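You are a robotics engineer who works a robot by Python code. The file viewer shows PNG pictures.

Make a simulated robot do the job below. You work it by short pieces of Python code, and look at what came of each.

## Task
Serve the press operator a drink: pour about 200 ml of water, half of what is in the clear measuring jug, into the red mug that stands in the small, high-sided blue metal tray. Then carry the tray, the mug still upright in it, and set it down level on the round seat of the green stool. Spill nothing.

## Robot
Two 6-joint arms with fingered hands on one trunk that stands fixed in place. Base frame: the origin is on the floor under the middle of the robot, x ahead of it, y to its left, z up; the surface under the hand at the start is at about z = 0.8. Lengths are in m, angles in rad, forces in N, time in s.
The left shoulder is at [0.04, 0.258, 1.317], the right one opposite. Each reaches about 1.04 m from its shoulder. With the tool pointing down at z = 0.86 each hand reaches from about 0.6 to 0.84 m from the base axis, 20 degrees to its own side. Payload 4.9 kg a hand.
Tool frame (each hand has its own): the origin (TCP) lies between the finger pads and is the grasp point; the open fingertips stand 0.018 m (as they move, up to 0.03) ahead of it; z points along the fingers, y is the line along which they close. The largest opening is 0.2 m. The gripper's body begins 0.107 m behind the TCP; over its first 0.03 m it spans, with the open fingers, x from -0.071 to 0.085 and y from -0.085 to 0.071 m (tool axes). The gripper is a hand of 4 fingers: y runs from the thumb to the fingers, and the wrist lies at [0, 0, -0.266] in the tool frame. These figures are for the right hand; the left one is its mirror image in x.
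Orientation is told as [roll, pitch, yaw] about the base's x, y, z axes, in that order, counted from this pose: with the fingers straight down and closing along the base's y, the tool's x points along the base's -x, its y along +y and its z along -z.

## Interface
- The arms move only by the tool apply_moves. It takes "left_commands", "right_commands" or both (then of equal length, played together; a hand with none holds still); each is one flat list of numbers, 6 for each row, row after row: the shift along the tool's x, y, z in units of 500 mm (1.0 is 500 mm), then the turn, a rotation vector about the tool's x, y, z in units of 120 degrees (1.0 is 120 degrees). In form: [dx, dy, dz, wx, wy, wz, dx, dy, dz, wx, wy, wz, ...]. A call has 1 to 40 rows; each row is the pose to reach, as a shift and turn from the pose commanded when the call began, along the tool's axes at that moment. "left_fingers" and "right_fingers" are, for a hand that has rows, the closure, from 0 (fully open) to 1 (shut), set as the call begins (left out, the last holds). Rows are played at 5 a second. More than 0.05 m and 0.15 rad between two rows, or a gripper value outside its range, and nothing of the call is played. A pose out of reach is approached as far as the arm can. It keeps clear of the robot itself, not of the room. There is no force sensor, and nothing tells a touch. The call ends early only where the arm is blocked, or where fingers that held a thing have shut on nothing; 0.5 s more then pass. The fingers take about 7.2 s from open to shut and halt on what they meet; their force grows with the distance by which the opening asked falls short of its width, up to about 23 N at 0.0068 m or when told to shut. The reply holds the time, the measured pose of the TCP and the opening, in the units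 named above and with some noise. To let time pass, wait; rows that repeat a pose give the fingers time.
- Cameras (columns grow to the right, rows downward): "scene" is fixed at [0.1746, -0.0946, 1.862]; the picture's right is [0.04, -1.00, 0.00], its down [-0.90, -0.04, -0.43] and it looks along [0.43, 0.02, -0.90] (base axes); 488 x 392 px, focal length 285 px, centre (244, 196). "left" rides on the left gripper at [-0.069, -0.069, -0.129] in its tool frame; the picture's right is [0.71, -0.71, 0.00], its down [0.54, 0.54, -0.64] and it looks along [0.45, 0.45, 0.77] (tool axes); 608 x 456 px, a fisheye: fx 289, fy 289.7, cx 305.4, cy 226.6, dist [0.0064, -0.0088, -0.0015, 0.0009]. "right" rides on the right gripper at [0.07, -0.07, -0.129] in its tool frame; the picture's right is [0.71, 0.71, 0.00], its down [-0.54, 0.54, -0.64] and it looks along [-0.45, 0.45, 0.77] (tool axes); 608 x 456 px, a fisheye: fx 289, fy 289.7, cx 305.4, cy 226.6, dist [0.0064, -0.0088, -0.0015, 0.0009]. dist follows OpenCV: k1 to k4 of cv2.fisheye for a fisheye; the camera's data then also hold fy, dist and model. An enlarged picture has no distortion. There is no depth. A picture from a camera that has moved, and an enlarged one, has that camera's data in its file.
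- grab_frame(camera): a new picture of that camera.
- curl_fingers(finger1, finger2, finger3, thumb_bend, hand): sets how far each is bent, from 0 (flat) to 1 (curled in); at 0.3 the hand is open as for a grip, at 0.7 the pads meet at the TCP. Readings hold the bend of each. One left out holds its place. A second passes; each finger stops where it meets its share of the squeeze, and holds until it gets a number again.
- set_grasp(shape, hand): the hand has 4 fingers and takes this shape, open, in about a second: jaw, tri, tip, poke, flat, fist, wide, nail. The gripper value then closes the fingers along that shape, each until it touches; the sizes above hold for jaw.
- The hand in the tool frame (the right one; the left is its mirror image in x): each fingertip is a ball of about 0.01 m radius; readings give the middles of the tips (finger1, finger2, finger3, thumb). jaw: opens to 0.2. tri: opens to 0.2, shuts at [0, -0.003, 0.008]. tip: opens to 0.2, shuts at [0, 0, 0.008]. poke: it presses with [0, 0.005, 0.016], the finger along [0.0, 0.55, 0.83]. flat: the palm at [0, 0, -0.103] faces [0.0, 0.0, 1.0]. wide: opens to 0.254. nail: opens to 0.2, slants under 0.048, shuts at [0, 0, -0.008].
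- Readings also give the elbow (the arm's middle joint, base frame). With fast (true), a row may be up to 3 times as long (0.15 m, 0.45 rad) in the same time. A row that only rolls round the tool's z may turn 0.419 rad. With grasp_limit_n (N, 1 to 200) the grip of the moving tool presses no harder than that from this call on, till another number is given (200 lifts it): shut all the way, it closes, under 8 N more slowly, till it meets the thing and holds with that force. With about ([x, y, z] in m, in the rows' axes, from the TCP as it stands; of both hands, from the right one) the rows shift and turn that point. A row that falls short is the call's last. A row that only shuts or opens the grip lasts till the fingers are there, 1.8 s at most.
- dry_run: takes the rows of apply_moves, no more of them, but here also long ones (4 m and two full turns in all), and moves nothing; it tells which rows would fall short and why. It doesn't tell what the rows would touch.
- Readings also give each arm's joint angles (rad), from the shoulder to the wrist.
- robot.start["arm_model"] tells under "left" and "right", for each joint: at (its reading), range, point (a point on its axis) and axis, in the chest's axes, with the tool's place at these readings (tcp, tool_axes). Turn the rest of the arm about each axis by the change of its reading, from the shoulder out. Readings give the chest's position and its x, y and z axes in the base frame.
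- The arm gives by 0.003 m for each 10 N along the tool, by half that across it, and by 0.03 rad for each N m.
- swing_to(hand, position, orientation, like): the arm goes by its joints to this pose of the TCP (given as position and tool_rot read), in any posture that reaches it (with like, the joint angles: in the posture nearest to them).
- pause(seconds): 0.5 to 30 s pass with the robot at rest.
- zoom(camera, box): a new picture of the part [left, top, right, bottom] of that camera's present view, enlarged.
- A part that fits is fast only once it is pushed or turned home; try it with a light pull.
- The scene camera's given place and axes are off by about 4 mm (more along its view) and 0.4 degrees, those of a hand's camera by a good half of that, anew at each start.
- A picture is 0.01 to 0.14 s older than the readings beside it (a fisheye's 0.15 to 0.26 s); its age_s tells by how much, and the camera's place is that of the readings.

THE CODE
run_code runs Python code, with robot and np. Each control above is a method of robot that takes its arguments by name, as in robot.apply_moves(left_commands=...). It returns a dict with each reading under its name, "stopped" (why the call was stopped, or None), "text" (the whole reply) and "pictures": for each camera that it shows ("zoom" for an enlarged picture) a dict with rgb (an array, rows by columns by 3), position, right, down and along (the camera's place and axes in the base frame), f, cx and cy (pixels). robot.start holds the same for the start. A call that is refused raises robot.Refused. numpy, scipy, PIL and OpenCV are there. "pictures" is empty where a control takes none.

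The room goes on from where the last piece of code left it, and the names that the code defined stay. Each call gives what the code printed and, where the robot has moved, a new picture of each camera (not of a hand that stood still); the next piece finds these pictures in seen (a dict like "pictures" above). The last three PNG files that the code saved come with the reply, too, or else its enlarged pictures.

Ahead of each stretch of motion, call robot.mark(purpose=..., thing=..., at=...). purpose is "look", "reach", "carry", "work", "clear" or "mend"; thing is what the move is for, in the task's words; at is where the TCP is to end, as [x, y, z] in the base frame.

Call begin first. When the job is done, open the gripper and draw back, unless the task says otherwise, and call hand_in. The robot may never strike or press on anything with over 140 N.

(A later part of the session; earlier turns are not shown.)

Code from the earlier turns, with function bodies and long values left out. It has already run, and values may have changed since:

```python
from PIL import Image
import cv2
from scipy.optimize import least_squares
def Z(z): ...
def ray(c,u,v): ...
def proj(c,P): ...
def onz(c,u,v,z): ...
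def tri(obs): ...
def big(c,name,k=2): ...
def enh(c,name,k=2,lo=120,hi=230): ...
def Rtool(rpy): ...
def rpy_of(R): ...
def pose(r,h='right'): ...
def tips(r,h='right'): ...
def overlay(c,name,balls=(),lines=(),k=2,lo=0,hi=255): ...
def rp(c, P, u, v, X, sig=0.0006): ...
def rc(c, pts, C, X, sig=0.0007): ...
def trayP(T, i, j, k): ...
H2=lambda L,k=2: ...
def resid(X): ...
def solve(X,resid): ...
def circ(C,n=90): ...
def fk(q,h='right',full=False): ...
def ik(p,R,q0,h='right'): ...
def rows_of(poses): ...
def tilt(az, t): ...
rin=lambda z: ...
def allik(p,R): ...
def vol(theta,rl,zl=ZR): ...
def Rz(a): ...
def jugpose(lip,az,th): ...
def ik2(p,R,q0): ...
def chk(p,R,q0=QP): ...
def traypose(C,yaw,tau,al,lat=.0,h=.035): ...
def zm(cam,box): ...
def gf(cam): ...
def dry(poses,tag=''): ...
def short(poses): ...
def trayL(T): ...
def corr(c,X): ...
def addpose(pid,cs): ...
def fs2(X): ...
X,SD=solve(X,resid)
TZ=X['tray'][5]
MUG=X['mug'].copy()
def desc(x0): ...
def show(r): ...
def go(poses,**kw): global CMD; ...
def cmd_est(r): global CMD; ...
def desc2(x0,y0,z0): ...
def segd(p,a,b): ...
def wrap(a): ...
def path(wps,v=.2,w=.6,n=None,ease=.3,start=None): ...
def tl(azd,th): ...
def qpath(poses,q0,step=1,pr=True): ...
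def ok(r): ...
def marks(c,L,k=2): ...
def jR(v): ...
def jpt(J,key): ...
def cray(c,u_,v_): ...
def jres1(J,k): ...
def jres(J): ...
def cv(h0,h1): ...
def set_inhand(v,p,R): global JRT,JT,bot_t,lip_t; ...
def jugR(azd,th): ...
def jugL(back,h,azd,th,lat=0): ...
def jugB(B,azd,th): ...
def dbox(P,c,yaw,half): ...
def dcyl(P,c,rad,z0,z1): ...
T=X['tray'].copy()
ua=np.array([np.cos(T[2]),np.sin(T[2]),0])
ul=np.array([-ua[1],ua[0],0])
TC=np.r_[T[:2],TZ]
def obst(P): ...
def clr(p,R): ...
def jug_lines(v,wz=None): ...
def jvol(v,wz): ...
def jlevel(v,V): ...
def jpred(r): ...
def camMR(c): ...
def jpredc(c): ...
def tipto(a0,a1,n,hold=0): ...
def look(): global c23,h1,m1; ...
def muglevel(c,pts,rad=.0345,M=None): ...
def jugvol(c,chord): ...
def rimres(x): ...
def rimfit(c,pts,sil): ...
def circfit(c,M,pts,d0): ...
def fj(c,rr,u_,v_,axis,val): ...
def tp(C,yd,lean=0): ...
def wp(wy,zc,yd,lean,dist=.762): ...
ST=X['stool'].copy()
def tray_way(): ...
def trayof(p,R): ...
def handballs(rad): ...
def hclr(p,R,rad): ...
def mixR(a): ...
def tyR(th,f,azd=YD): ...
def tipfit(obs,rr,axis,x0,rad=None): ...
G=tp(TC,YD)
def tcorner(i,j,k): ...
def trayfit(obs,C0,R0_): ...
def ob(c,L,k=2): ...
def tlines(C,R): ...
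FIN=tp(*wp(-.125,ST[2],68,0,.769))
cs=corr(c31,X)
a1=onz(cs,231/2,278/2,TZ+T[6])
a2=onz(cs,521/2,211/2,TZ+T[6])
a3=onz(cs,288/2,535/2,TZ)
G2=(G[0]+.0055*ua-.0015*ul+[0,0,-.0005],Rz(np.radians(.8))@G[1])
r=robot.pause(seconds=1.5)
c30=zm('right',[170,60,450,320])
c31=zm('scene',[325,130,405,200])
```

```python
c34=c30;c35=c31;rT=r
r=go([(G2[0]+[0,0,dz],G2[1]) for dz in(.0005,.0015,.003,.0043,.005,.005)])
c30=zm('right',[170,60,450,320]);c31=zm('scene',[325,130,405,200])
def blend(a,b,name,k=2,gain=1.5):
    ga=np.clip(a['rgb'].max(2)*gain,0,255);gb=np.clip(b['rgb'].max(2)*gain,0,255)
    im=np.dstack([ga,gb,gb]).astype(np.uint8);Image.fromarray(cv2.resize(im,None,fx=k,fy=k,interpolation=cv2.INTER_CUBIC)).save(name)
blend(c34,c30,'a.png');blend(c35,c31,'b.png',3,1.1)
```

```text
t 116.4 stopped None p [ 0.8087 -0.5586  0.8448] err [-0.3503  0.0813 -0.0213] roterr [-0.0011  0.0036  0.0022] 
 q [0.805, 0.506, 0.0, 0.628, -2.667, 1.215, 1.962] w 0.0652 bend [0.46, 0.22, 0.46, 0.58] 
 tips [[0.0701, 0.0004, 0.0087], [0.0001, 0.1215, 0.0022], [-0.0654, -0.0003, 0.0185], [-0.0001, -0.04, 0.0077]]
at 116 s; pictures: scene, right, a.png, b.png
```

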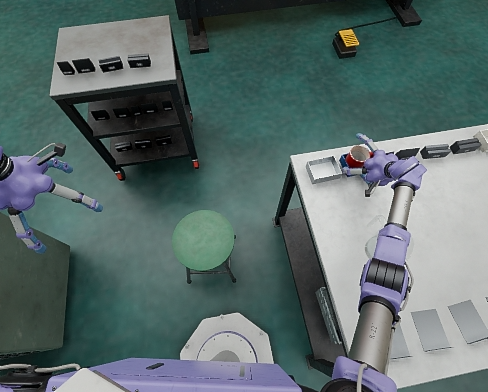

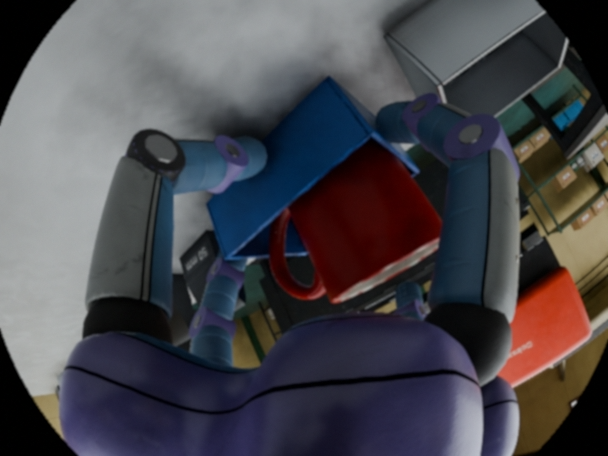

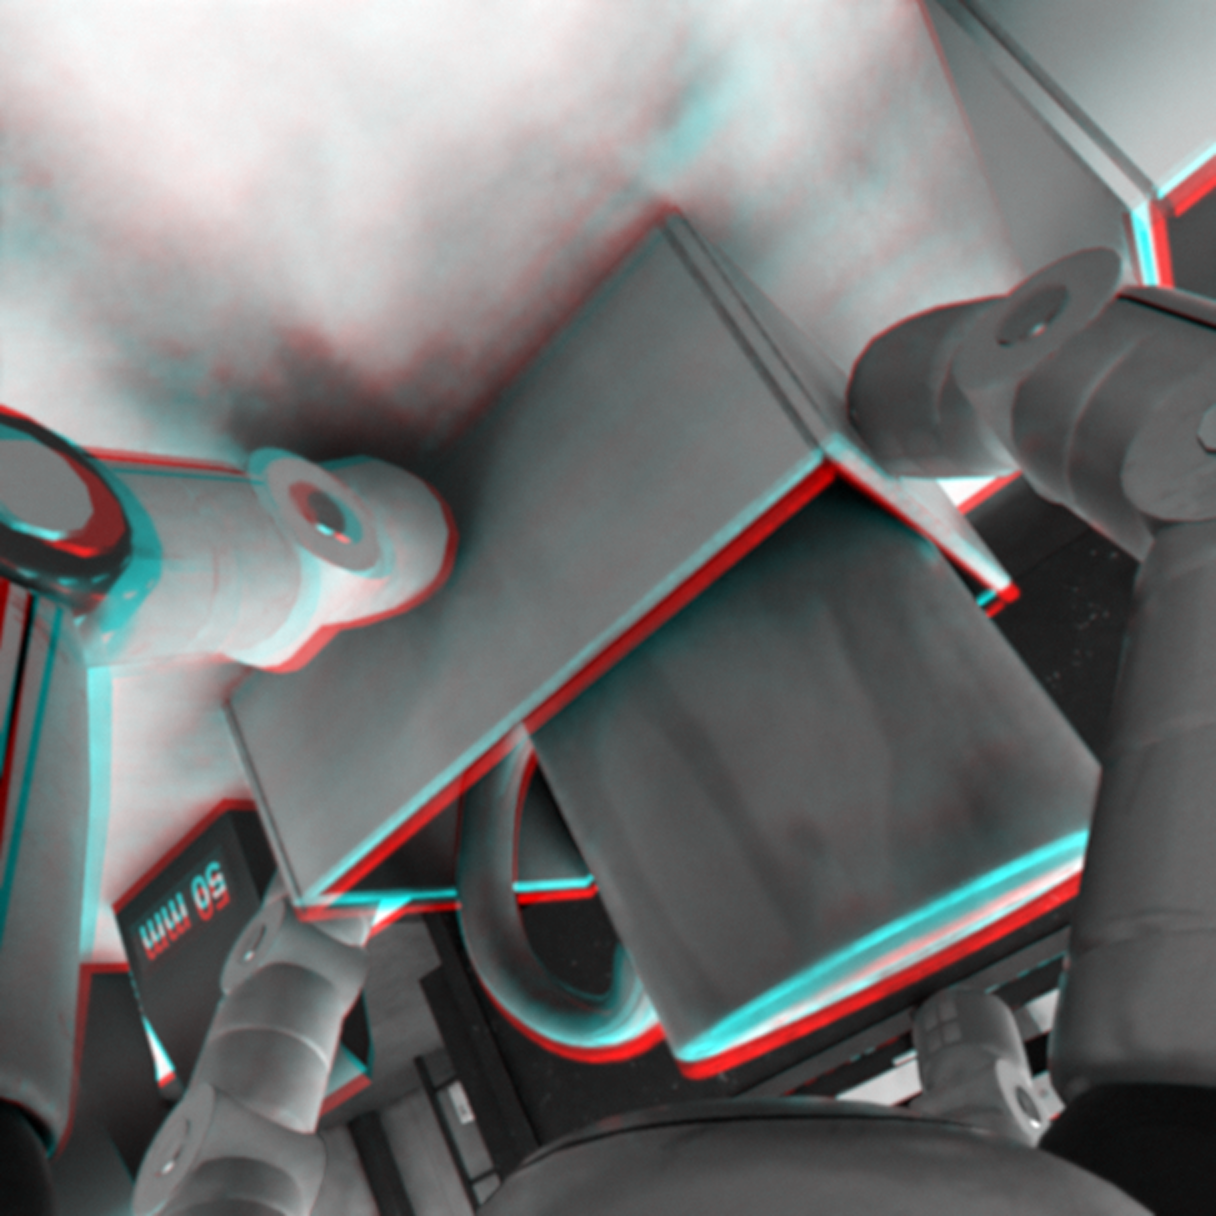

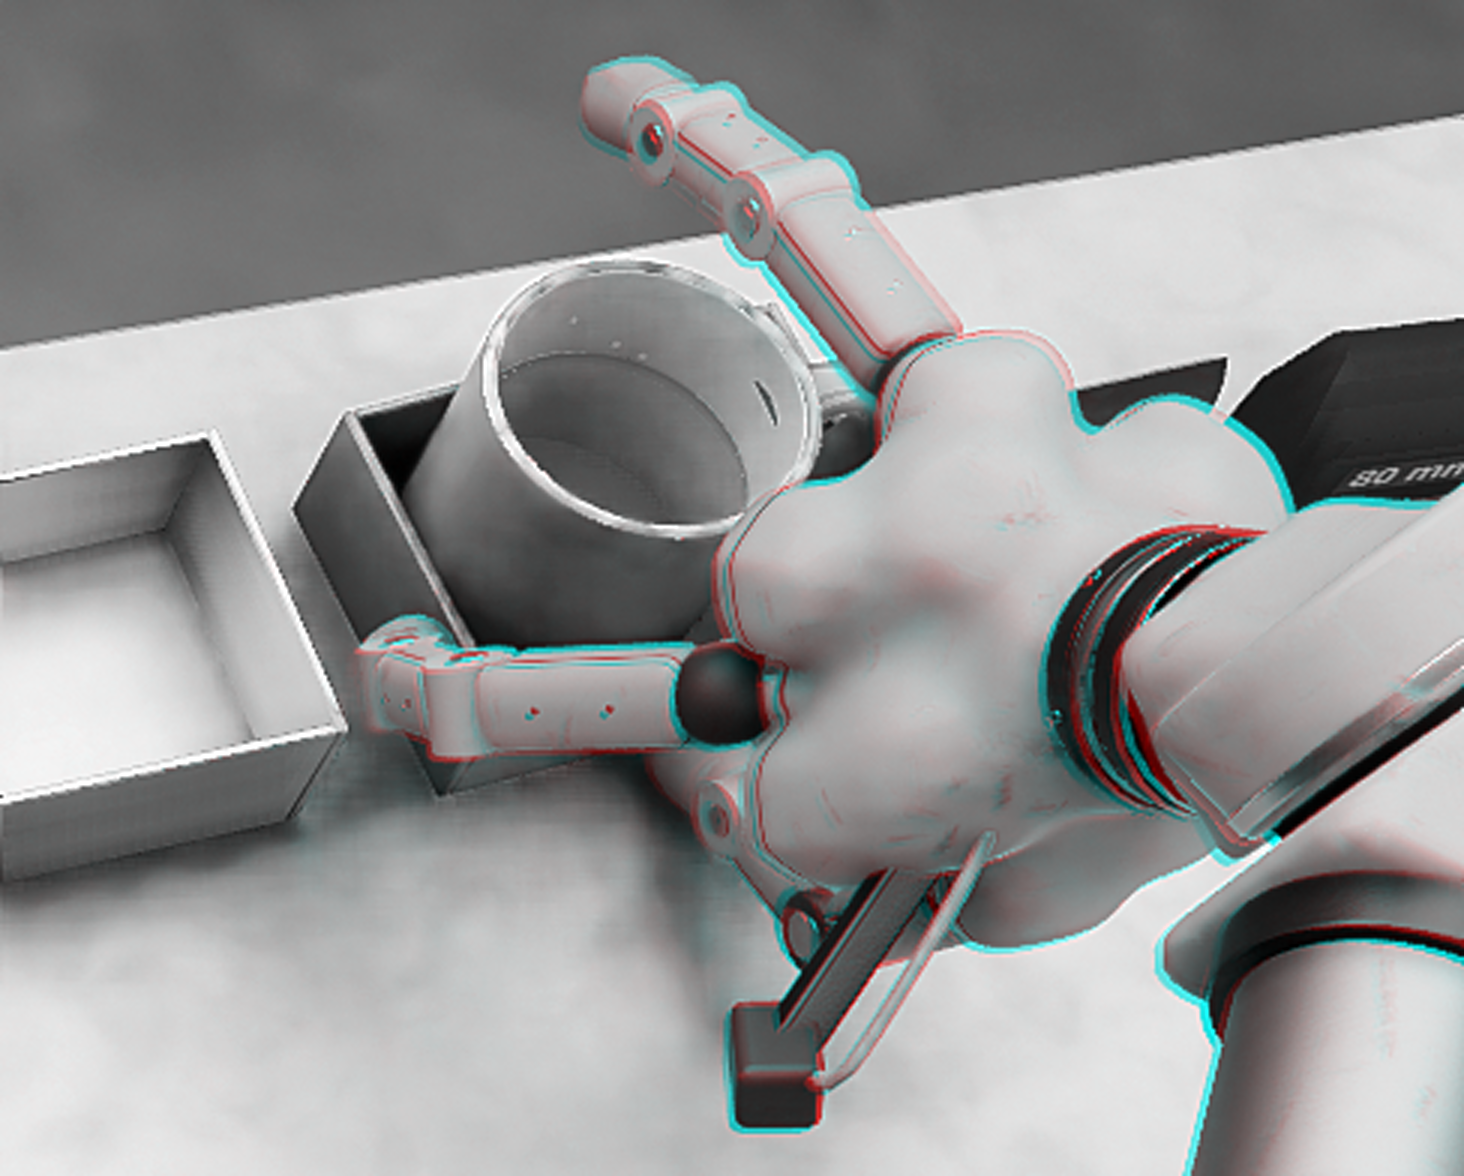

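```python
def track(a,b,pts,k,win=31):
    ga=cv2.cvtColor(a['rgb'],cv2.COLOR_RGB2GRAY);gb=cv2.cvtColor(b['rgb'],cv2.COLOR_RGB2GRAY)
    gb=np.clip(gb*(ga.mean()/gb.mean()),0,255).astype(np.uint8)
    p0=np.float32([[u_/k-.5,v_/k-.5] for u_,v_ in pts])[:,None];p1,st,_=cv2.calcOpticalFlowPyrLK(ga,gb,p0,None,winSize=(win,win),maxLevel=2)
    return p0[:,0]+.5,p1[:,0]+.5
p0_,p1_=track(c35,c31,[(655,140),(748,218),(527,714),(605,712),(1053,718),(740,1100)],3)
cs=corr(c31,X);Pm=pose(r)[0]+[0,0,.08];print('scene px',p1_-p0_,'expected for 5mm',proj(cs,Pm+[0,0,.005])-proj(cs,Pm))
pts=[(684,217),(850,447),(1020,596),(227,717),(302,922),(592,897)];ij=[(-1,1,0),(-1,1,1),(1,1,1),(-1,-1,0),(-1,-1,1),(1,-1,1)]
p0_,p1_=track(c34,c30,pts,2,21);print(p1_-p0_)
A=trayfit([(c34,*p,k) for p,k in zip(p0_,ij)],TC,Rz(T[2]));B=trayfit([(c34,*p,k) for p,k in zip(p1_,ij)],TC,Rz(T[2]));print(B[0]-A[0],c30['age_s'],c31['age_s'])
p,R=pose(rT)
for t in rT['right_fingertips']: print(A[1].T@(p+R@np.array(t)-A[0]))
print(rT['text'])
```

```text
scene px [[ 1.7592 -2.6014]
 [ 2.5285 -1.7433]
 [ 1.8524 -1.9498]
 [ 1.9839 -1.9727]
 [ 2.7566 -2.2606]
 [ 2.0496 -1.8449]] expected for 5mm [[ 2.8925 -4.0553]]
[[-4.4902 -5.9224]
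 [-5.6595 -8.0893]
 [-4.4062 -5.9212]
 [-1.8119 -6.8859]
 [-1.8194 -7.9302]
 [-2.3457 -5.3071]]
tray [ 0.8386 -0.5489  0.7968] roll,pitch,yaw [-0.0909 -0.5132 18.3135] res 0.55
tray [ 0.839  -0.5488  0.7937] roll,pitch,yaw [-0.0455 -0.5104 18.2723] res 0.65
[ 0.0004  0.0001 -0.0031] 0.189 0.03
[-0.0239  0.0694  0.0367]
[ 0.0684 -0.0027  0.1132]
[-0.0205 -0.0667  0.0295]
[-0.0559 -0.0001  0.0131]
t: 115.1
left_position: [0.4449, 0.4051, 1.1951]
left_tool_rot: [-0.001, -0.001, 0.002]
left_gripper_width: 0.1997
left_shape: jaw
left_bend: [0.3, 0.3, 0.3, 0.3]
left_fingertips: [[-0.1107, 0.0, 0.0078], [0.0003, 0.1094, 0.008], [0.1094, -0.0002, 0.0082], [-0.0005, -0.1098, 0.0083]]
left_joint angles: [-0.031, 2.384, 0.0, 2.061, -1.234, 1.41, -1.618]
left_elbow: [0.0809, 0.5148, 1.5892]
right_position: [0.809, -0.559, 0.8396]
right_tool_rot: [0.642, -0.002, -1.276]
right_gripper_width: 0.0646
right_shape: fingers
right_bend: [0.46, 0.22, 0.46, 0.6]
right_fingertips: [[0.07, 0.0005, 0.0082], [0.0001, 0.1215, 0.0022], [-0.066, 0.0016, 0.0181], [-0.0003, -0.0379, 0.0094]]
right_joint angles: [0.808, 0.504, 0.0, 0.614, -2.663, 1.204, 1.958]
right_elbow: [0.3019, -0.4379, 1.1174]
chest position: [-0.0005, -0.0005, 1.3169]
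chest axes: [[1.0, 0.0, 0.0001], [0.0, 1.0, 0.0], [-0.0001, 0.0, 1.0]]
at 116 s; pictures: none, as the robot has not moved
```

```python
f1=tipfit([(c34,[(920,315),(880,338),(855,372),(849,405),(860,440),(885,470)],2)],rT,0,[.07,.01,.01],.0115)
print(A[1].T@(p+R@np.array([f1[0],0,f1[1]])-A[0]))
c32=zm('right',[345,80,455,170]);c33=zm('right',[165,220,275,340])
enh(c32,'a.png',2,0,170);enh(c33,'b.png',2,0,150)
```

```text
[0.071  0.0099 0.01  ] [-0.5 -0.1  0.3  0.3 -0.3 -0.3]
[-0.0233  0.0704  0.0351]
at 116 s; pictures: a.png, b.png
```

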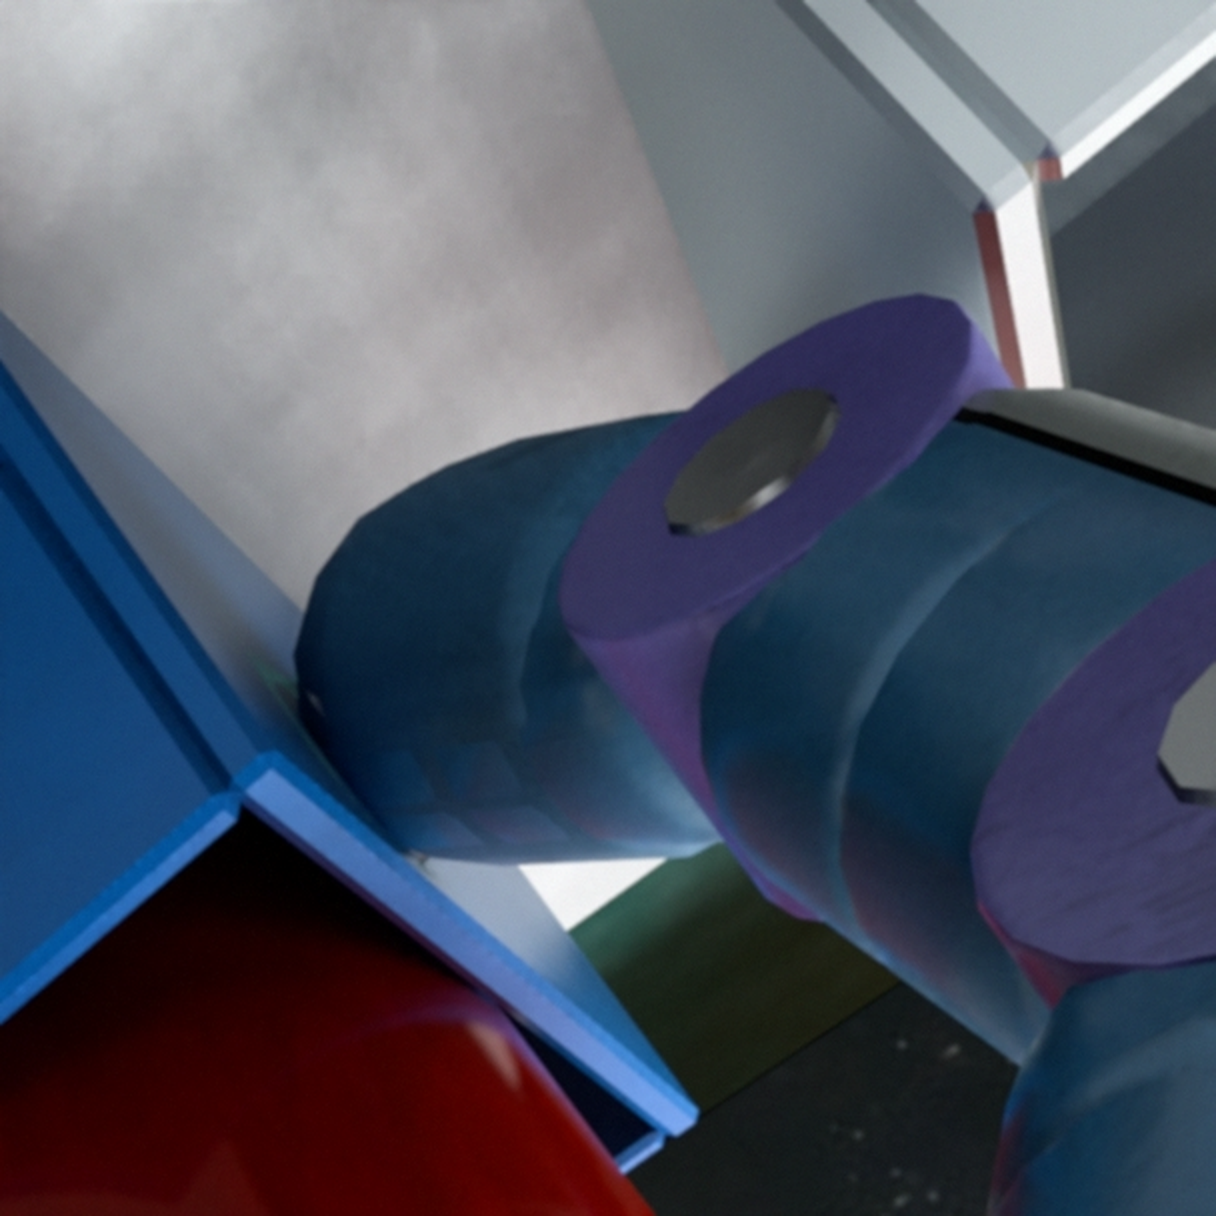

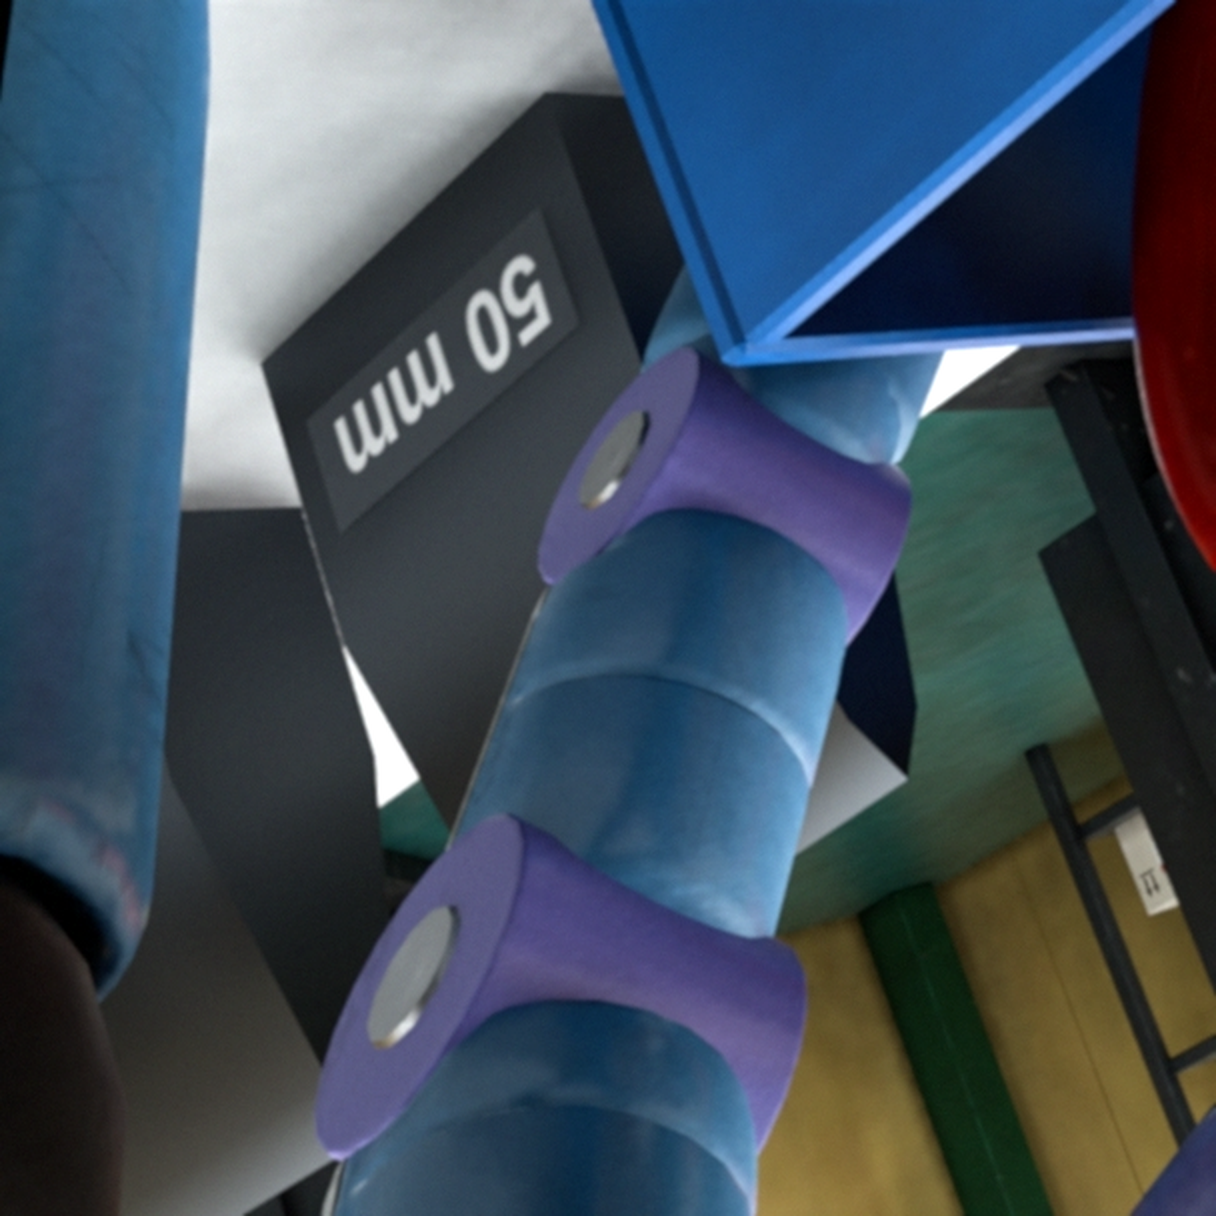

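```python
c36=c30;c37=c31
r=robot.curl_fingers(hand='right',finger1=1.0,finger3=1.0);show(r)
r=go([(G2[0]+[0,0,dz],G2[1]) for dz in(.005,.005,.005,.005,.005,.0058,.007,.008,.008)],grasp_limit_n=200)
c30=zm('right',[170,60,450,320]);c31=zm('scene',[325,130,405,200])
blend(c36,c30,'a.png');blend(c37,c31,'b.png',2,1.1)
```

```text
t 117.2 stopped None p [ 0.8085 -0.5581  0.8443] err [-0.5503  0.5813 -0.5213] roterr [0.0011 0.0032 0.0032] 
 q [0.806, 0.508, 0.0, 0.628, -2.665, 1.218, 1.958] w 0.0638 bend [0.46, 0.22, 0.46, 0.58] 
 tips [[0.0676, 0.0002, 0.0098], [0.0001, 0.1215, 0.0022], [-0.0666, -0.0002, 0.0163], [-0.0001, -0.04, 0.0077]]
t 119.1 stopped None p [ 0.8091 -0.5583  0.8477] err [ 0.0497  0.3813 -0.1213] roterr [-0.0008  0.0027  0.0032] 
 q [0.799, 0.508, 0.0, 0.646, -2.672, 1.225, 1.969] w 0.0638 bend [0.46, 0.22, 0.45, 0.58] 
 tips [[0.0676, 0.0002, 0.0098], [0.0001, 0.1215, 0.0022], [-0.0682, -0.0006, 0.0168], [-0.0001, -0.04, 0.0077]]
at 119 s; pictures: scene, right, a.png, b.png
```

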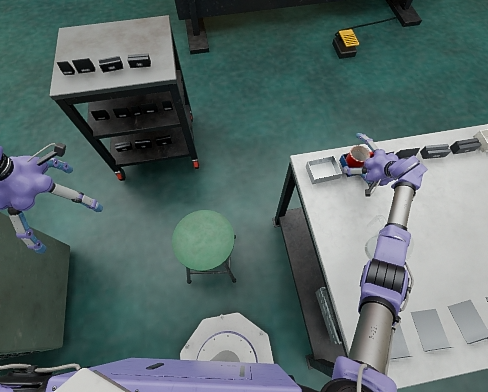

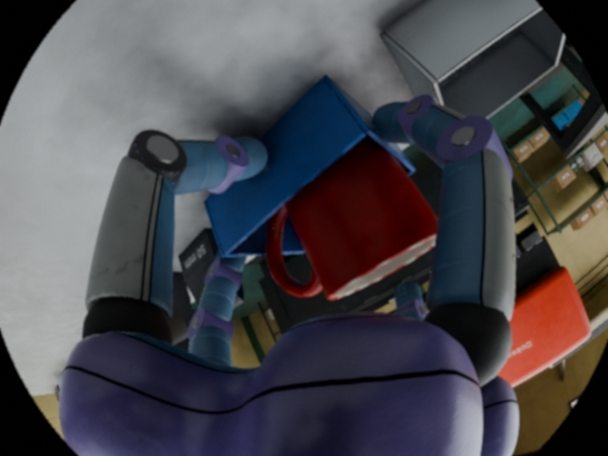

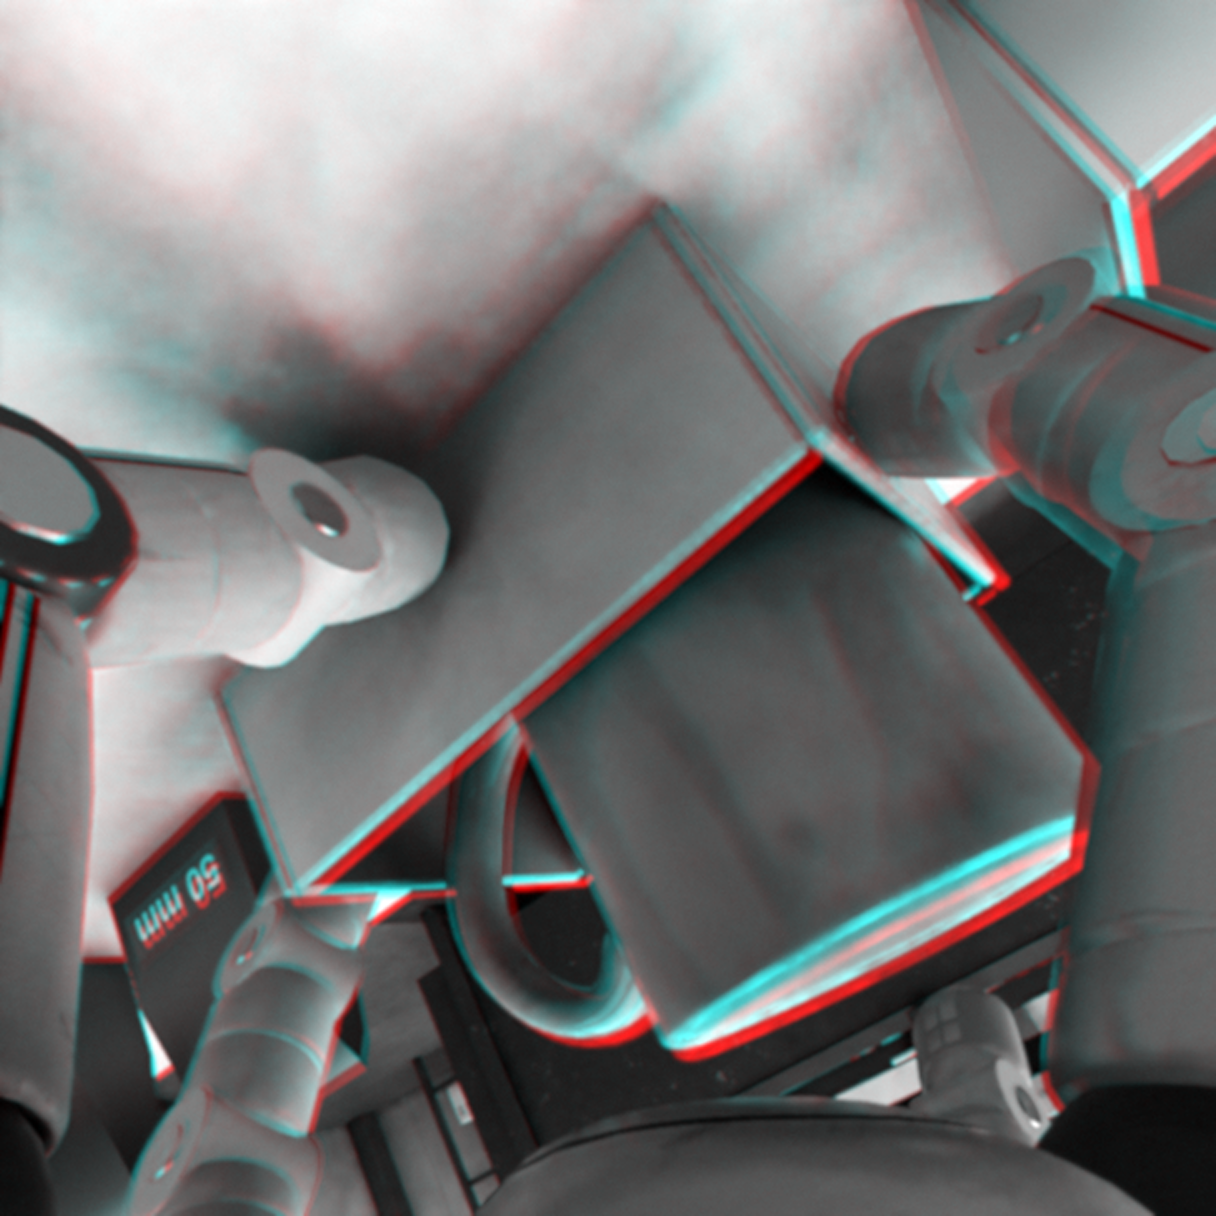

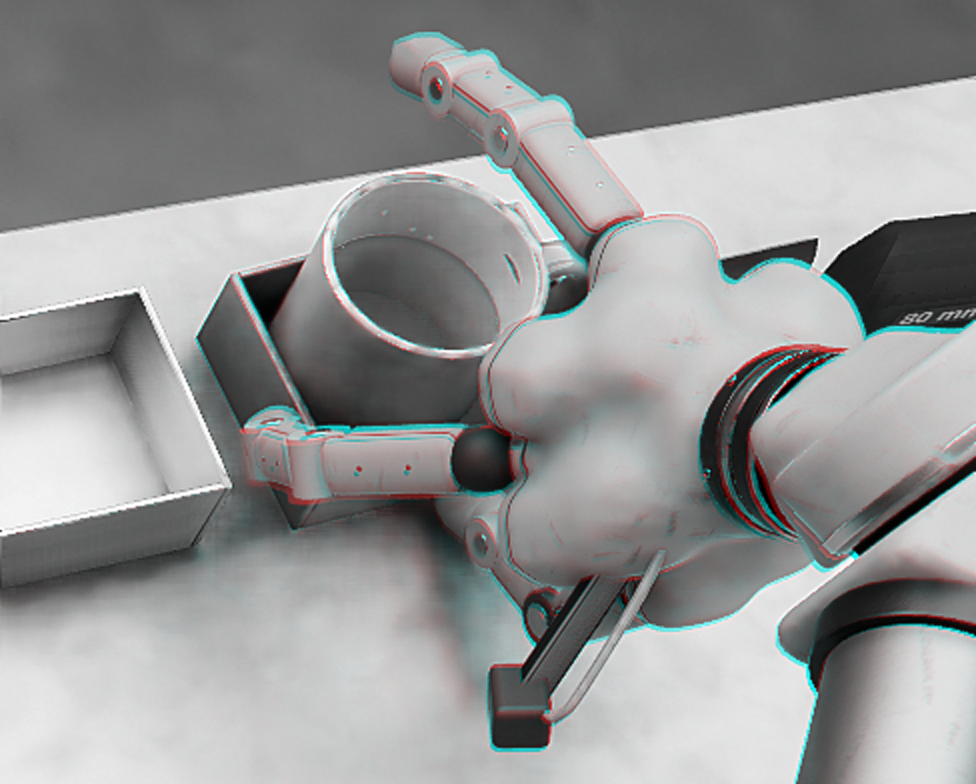

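```python
r=robot.curl_fingers(hand='right',finger1=.437,finger3=.42);show(r)
R3=G2[1]@Rz(-np.pi/2);print(R3[:,0],R3[:,1])
P3=(G2[0]-.062*G2[1][:,2]+[0,0,.003],R3)
pth=path([(G2[0]-.035*G2[1][:,2]+[0,0,.006],G2[1]),(G2[0]-.062*G2[1][:,2]+[0,0,.004],G2[1]@Rz(-.3)),P3],v=.07,w=.7,ease=.3)
Q=qpath(pth,r['right_joint angles'],pr=False);dry(pth)
TC=np.array([.836,-.549,TZ]);MUG[:2]=X['mug'][:2]+[.006,0]
cl=np.array([hclr(*a,[.076,.1215,.08,.04]) for a in pth]);print(cl[4:].min(0))
if cl[5:].min()>3: 
    r=go(pth)
    r=robot.curl_fingers(hand='right',finger1=.59,finger2=.437,finger3=.25,thumb_bend=.437);show(r)
c30=zm('right',[170,40,450,300]);c31=zm('scene',[325,130,415,210])
overlay(corr(c30,X),'a.png',[(P,.01) for P in tips(r)],hi=190);big(c31,'b.png',3)
```

```text
t 120.4 stopped None p [ 0.8076 -0.5569  0.8491] err [-1.4503  1.7813  1.2787] roterr [-0.0008  0.0027  0.0012] 
 q [0.798, 0.51, 0.0, 0.649, -2.67, 1.227, 1.969] w 0.0721 bend [0.43, 0.22, 0.41, 0.58] 
 tips [[0.0771, 0.0006, 0.0089], [0.0001, 0.1215, 0.0022], [-0.0834, 0.0, 0.0105], [-0.0001, -0.04, 0.0077]]
[-0.7647 -0.2304 -0.6018] [-0.2885  0.9575  0.    ]
min [ 0.6362  0.51    0.      0.647  -2.6717  1.2223  0.4937  0.      0.7134] 
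max [ 0.7974  0.6069  0.      0.9643 -2.657   1.3757  2.0212  0.      0.7517]
 every row is in reach
[20. 18. 22. 21. 34. 56. 17.]
Traceback (most recent call last):
  File "code71", line 10, in <module>
    r=go(pth)
  File "code22", line 7, in go
    r=robot.apply_moves(right_commands=rows_of(poses),**kw)
Refused: row 7 steps farther than a row can; nothing moved
at 120 s; pictures: scene, right
```

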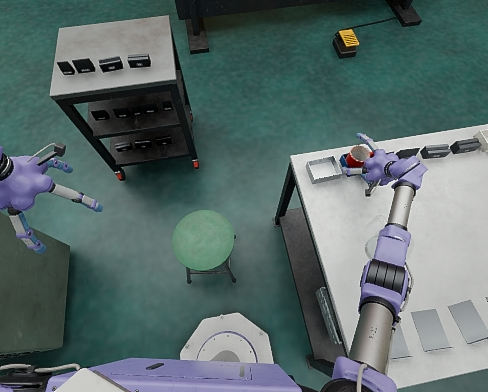

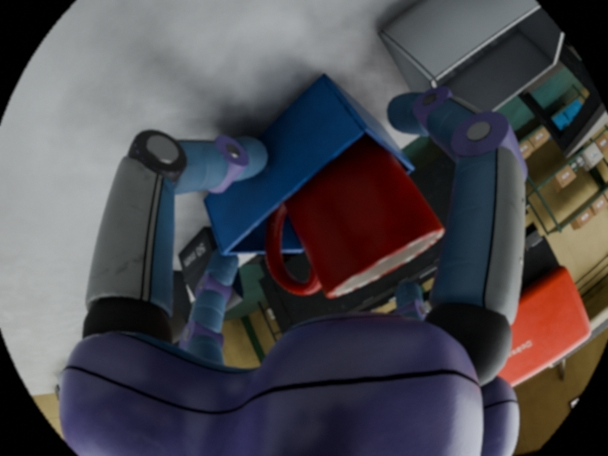

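```python
pth=path([(G2[0]-.035*G2[1][:,2]+[0,0,.006],G2[1]),(G2[0]-.06*G2[1][:,2]+[0,0,.004],G2[1]@Rz(-.3)),P3],v=.07,w=.55,ease=.3)
r=go(pth)
r=robot.curl_fingers(hand='right',finger1=.59,finger2=.437,finger3=.25,thumb_bend=.437);show(r)
c30=zm('right',[170,40,450,300]);c31=zm('scene',[325,130,415,210])
overlay(corr(c30,X),'a.png',[(P,.01) for P in tips(r)],hi=190);big(c31,'b.png',3)
```

```text
t 125.3 stopped None p [ 0.7726 -0.5695  0.8914] err [-0.7239 -0.0553 -0.9367] roterr [ 0.0014 -0.0019 -0.003 ] 
 q [0.634, 0.606, 0.0, 0.965, -2.658, 1.372, 0.501] w 0.0721 bend [0.43, 0.22, 0.42, 0.58] 
 tips [[0.0771, 0.0006, 0.0089], [0.0001, 0.1215, 0.0022], [-0.0804, 0.0002, 0.0084], [-0.0001, -0.04, 0.0077]]
t 126.6 stopped None p [ 0.7726 -0.5696  0.8915] err [-0.7239 -0.1553 -0.8367] roterr [ 0.0021  0.0014 -0.0028] 
 q [0.634, 0.606, 0.0, 0.965, -2.658, 1.372, 0.503] w 0.0755 bend [0.55, 0.36, 0.33, 0.41] 
 tips [[0.0469, 0.0008, 0.01], [0.0, 0.0935, 0.0098], [-0.1024, -0.0005, 0.0067], [0.0007, -0.0774, 0.0088]]
at 127 s; pictures: scene, right, a.png, b.png
```

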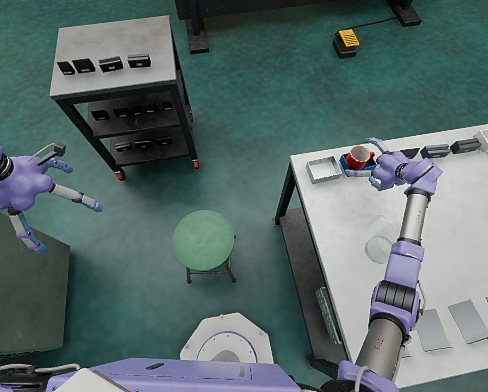

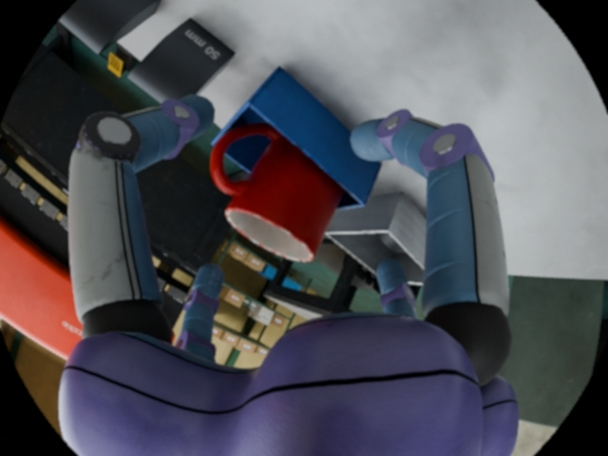

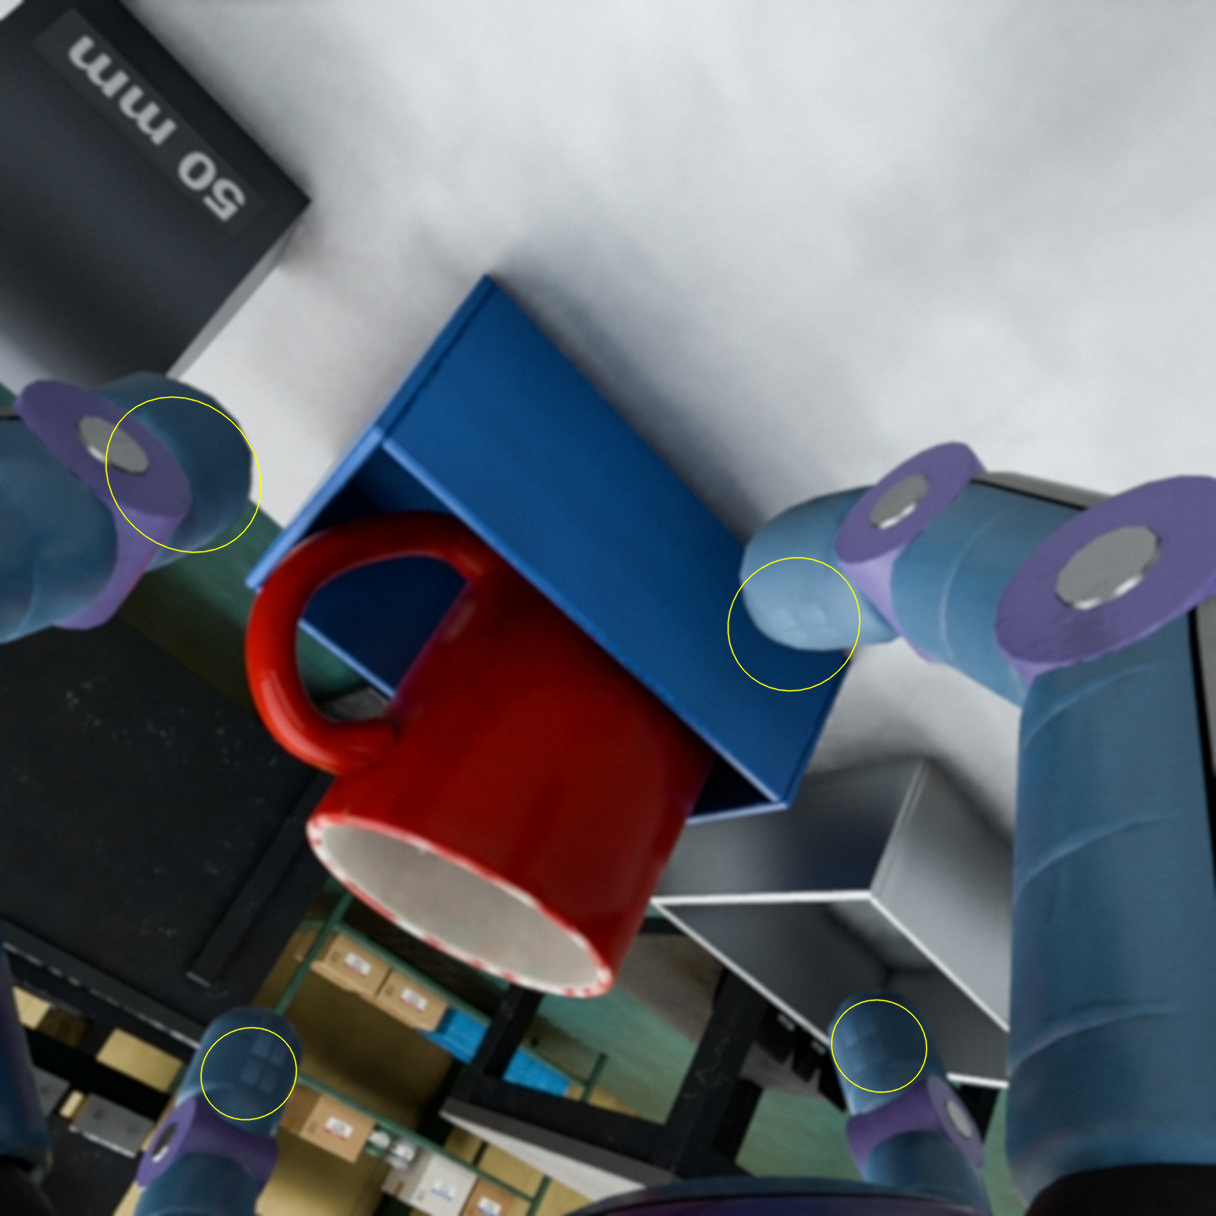

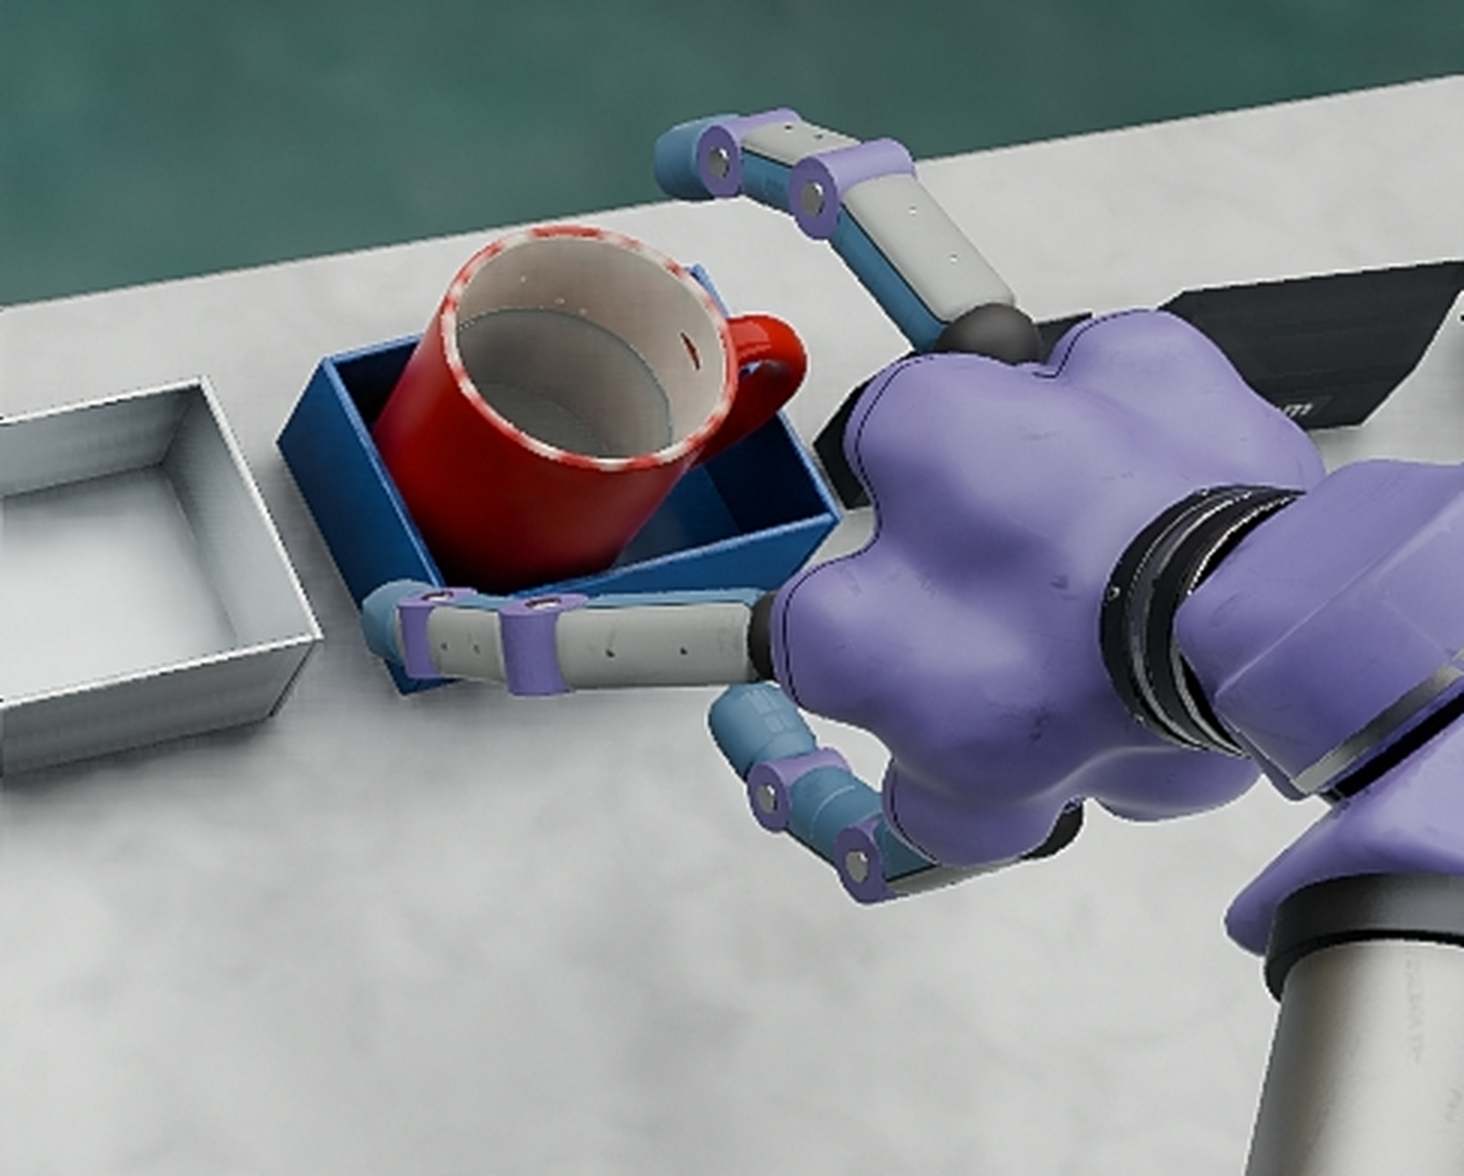

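```python
Ct,Rt=trayfit(ob(c30,[(487,273,(-1,-1,0)),(374,428,(-1,-1,1)),(245,581,(1,-1,1)),(789,807,(-1,1,1))]),TC,Rz(T[2]))
cs=corr(c31,X)
obsS=[(322,358,(1,1,1)),(701,265,(1,-1,1)),(840,517,(-1,-1,1)),(276,442,(1,1,0)),(400,695,(-1,1,0))]
f=least_squares(lambda x:np.concatenate([proj(cs,np.r_[x[:2],TZ]+Rz(x[2])@tcorner(*k))[0]-[u_/3,v_/3] for u_,v_,k in obsS]),[.836,-.549,.31]);print(f.x,np.degrees(f.x[2]),np.abs(f.fun).max())
TC=np.r_[f.x[:2],TZ];YD=np.degrees(f.x[2]);ua=Rz(f.x[2])[:,0];ul=Rz(f.x[2])[:,1]
GR=tilt(0,np.radians(36))@Rtool([0,0,0]);GP=np.array([-.023,-.002,.037])-.009*GR[:,2];G=tp(TC,YD)
r=go(path([(G[0]-.03*G[1][:,2],G[1])],v=.04,ease=.4))
c30=zm('right',[170,40,480,320]);g=gf('right')
overlay(corr(c30,X),'a.png',[(P,.01) for P in tips(r)],lines=tlines(TC,Rz(np.radians(YD))),hi=190)
```

```text
tray [ 0.8395 -0.5498  0.7975] roll,pitch,yaw [-0.1982  0.2698 17.4055] res 0.24
[ 0.838  -0.5494  0.3078] 17.63781812746517 0.8104837314375573
t 128.7 stopped None p [ 0.795  -0.5648  0.8646] err [0.1837 0.4113 1.1093] roterr [ 0.0017 -0.0002 -0.0017] 
 q [0.75, 0.543, 0.0, 0.754, -2.684, 1.309, 0.41] w 0.071 bend [0.59, 0.43, 0.25, 0.43] 
 tips [[0.037, -0.0003, 0.0077], [-0.0004, 0.0777, 0.0075], [-0.1186, -0.0001, 0.0052], [0.0004, -0.0783, 0.0089]]
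at 129 s; pictures: scene, right, a.png
```

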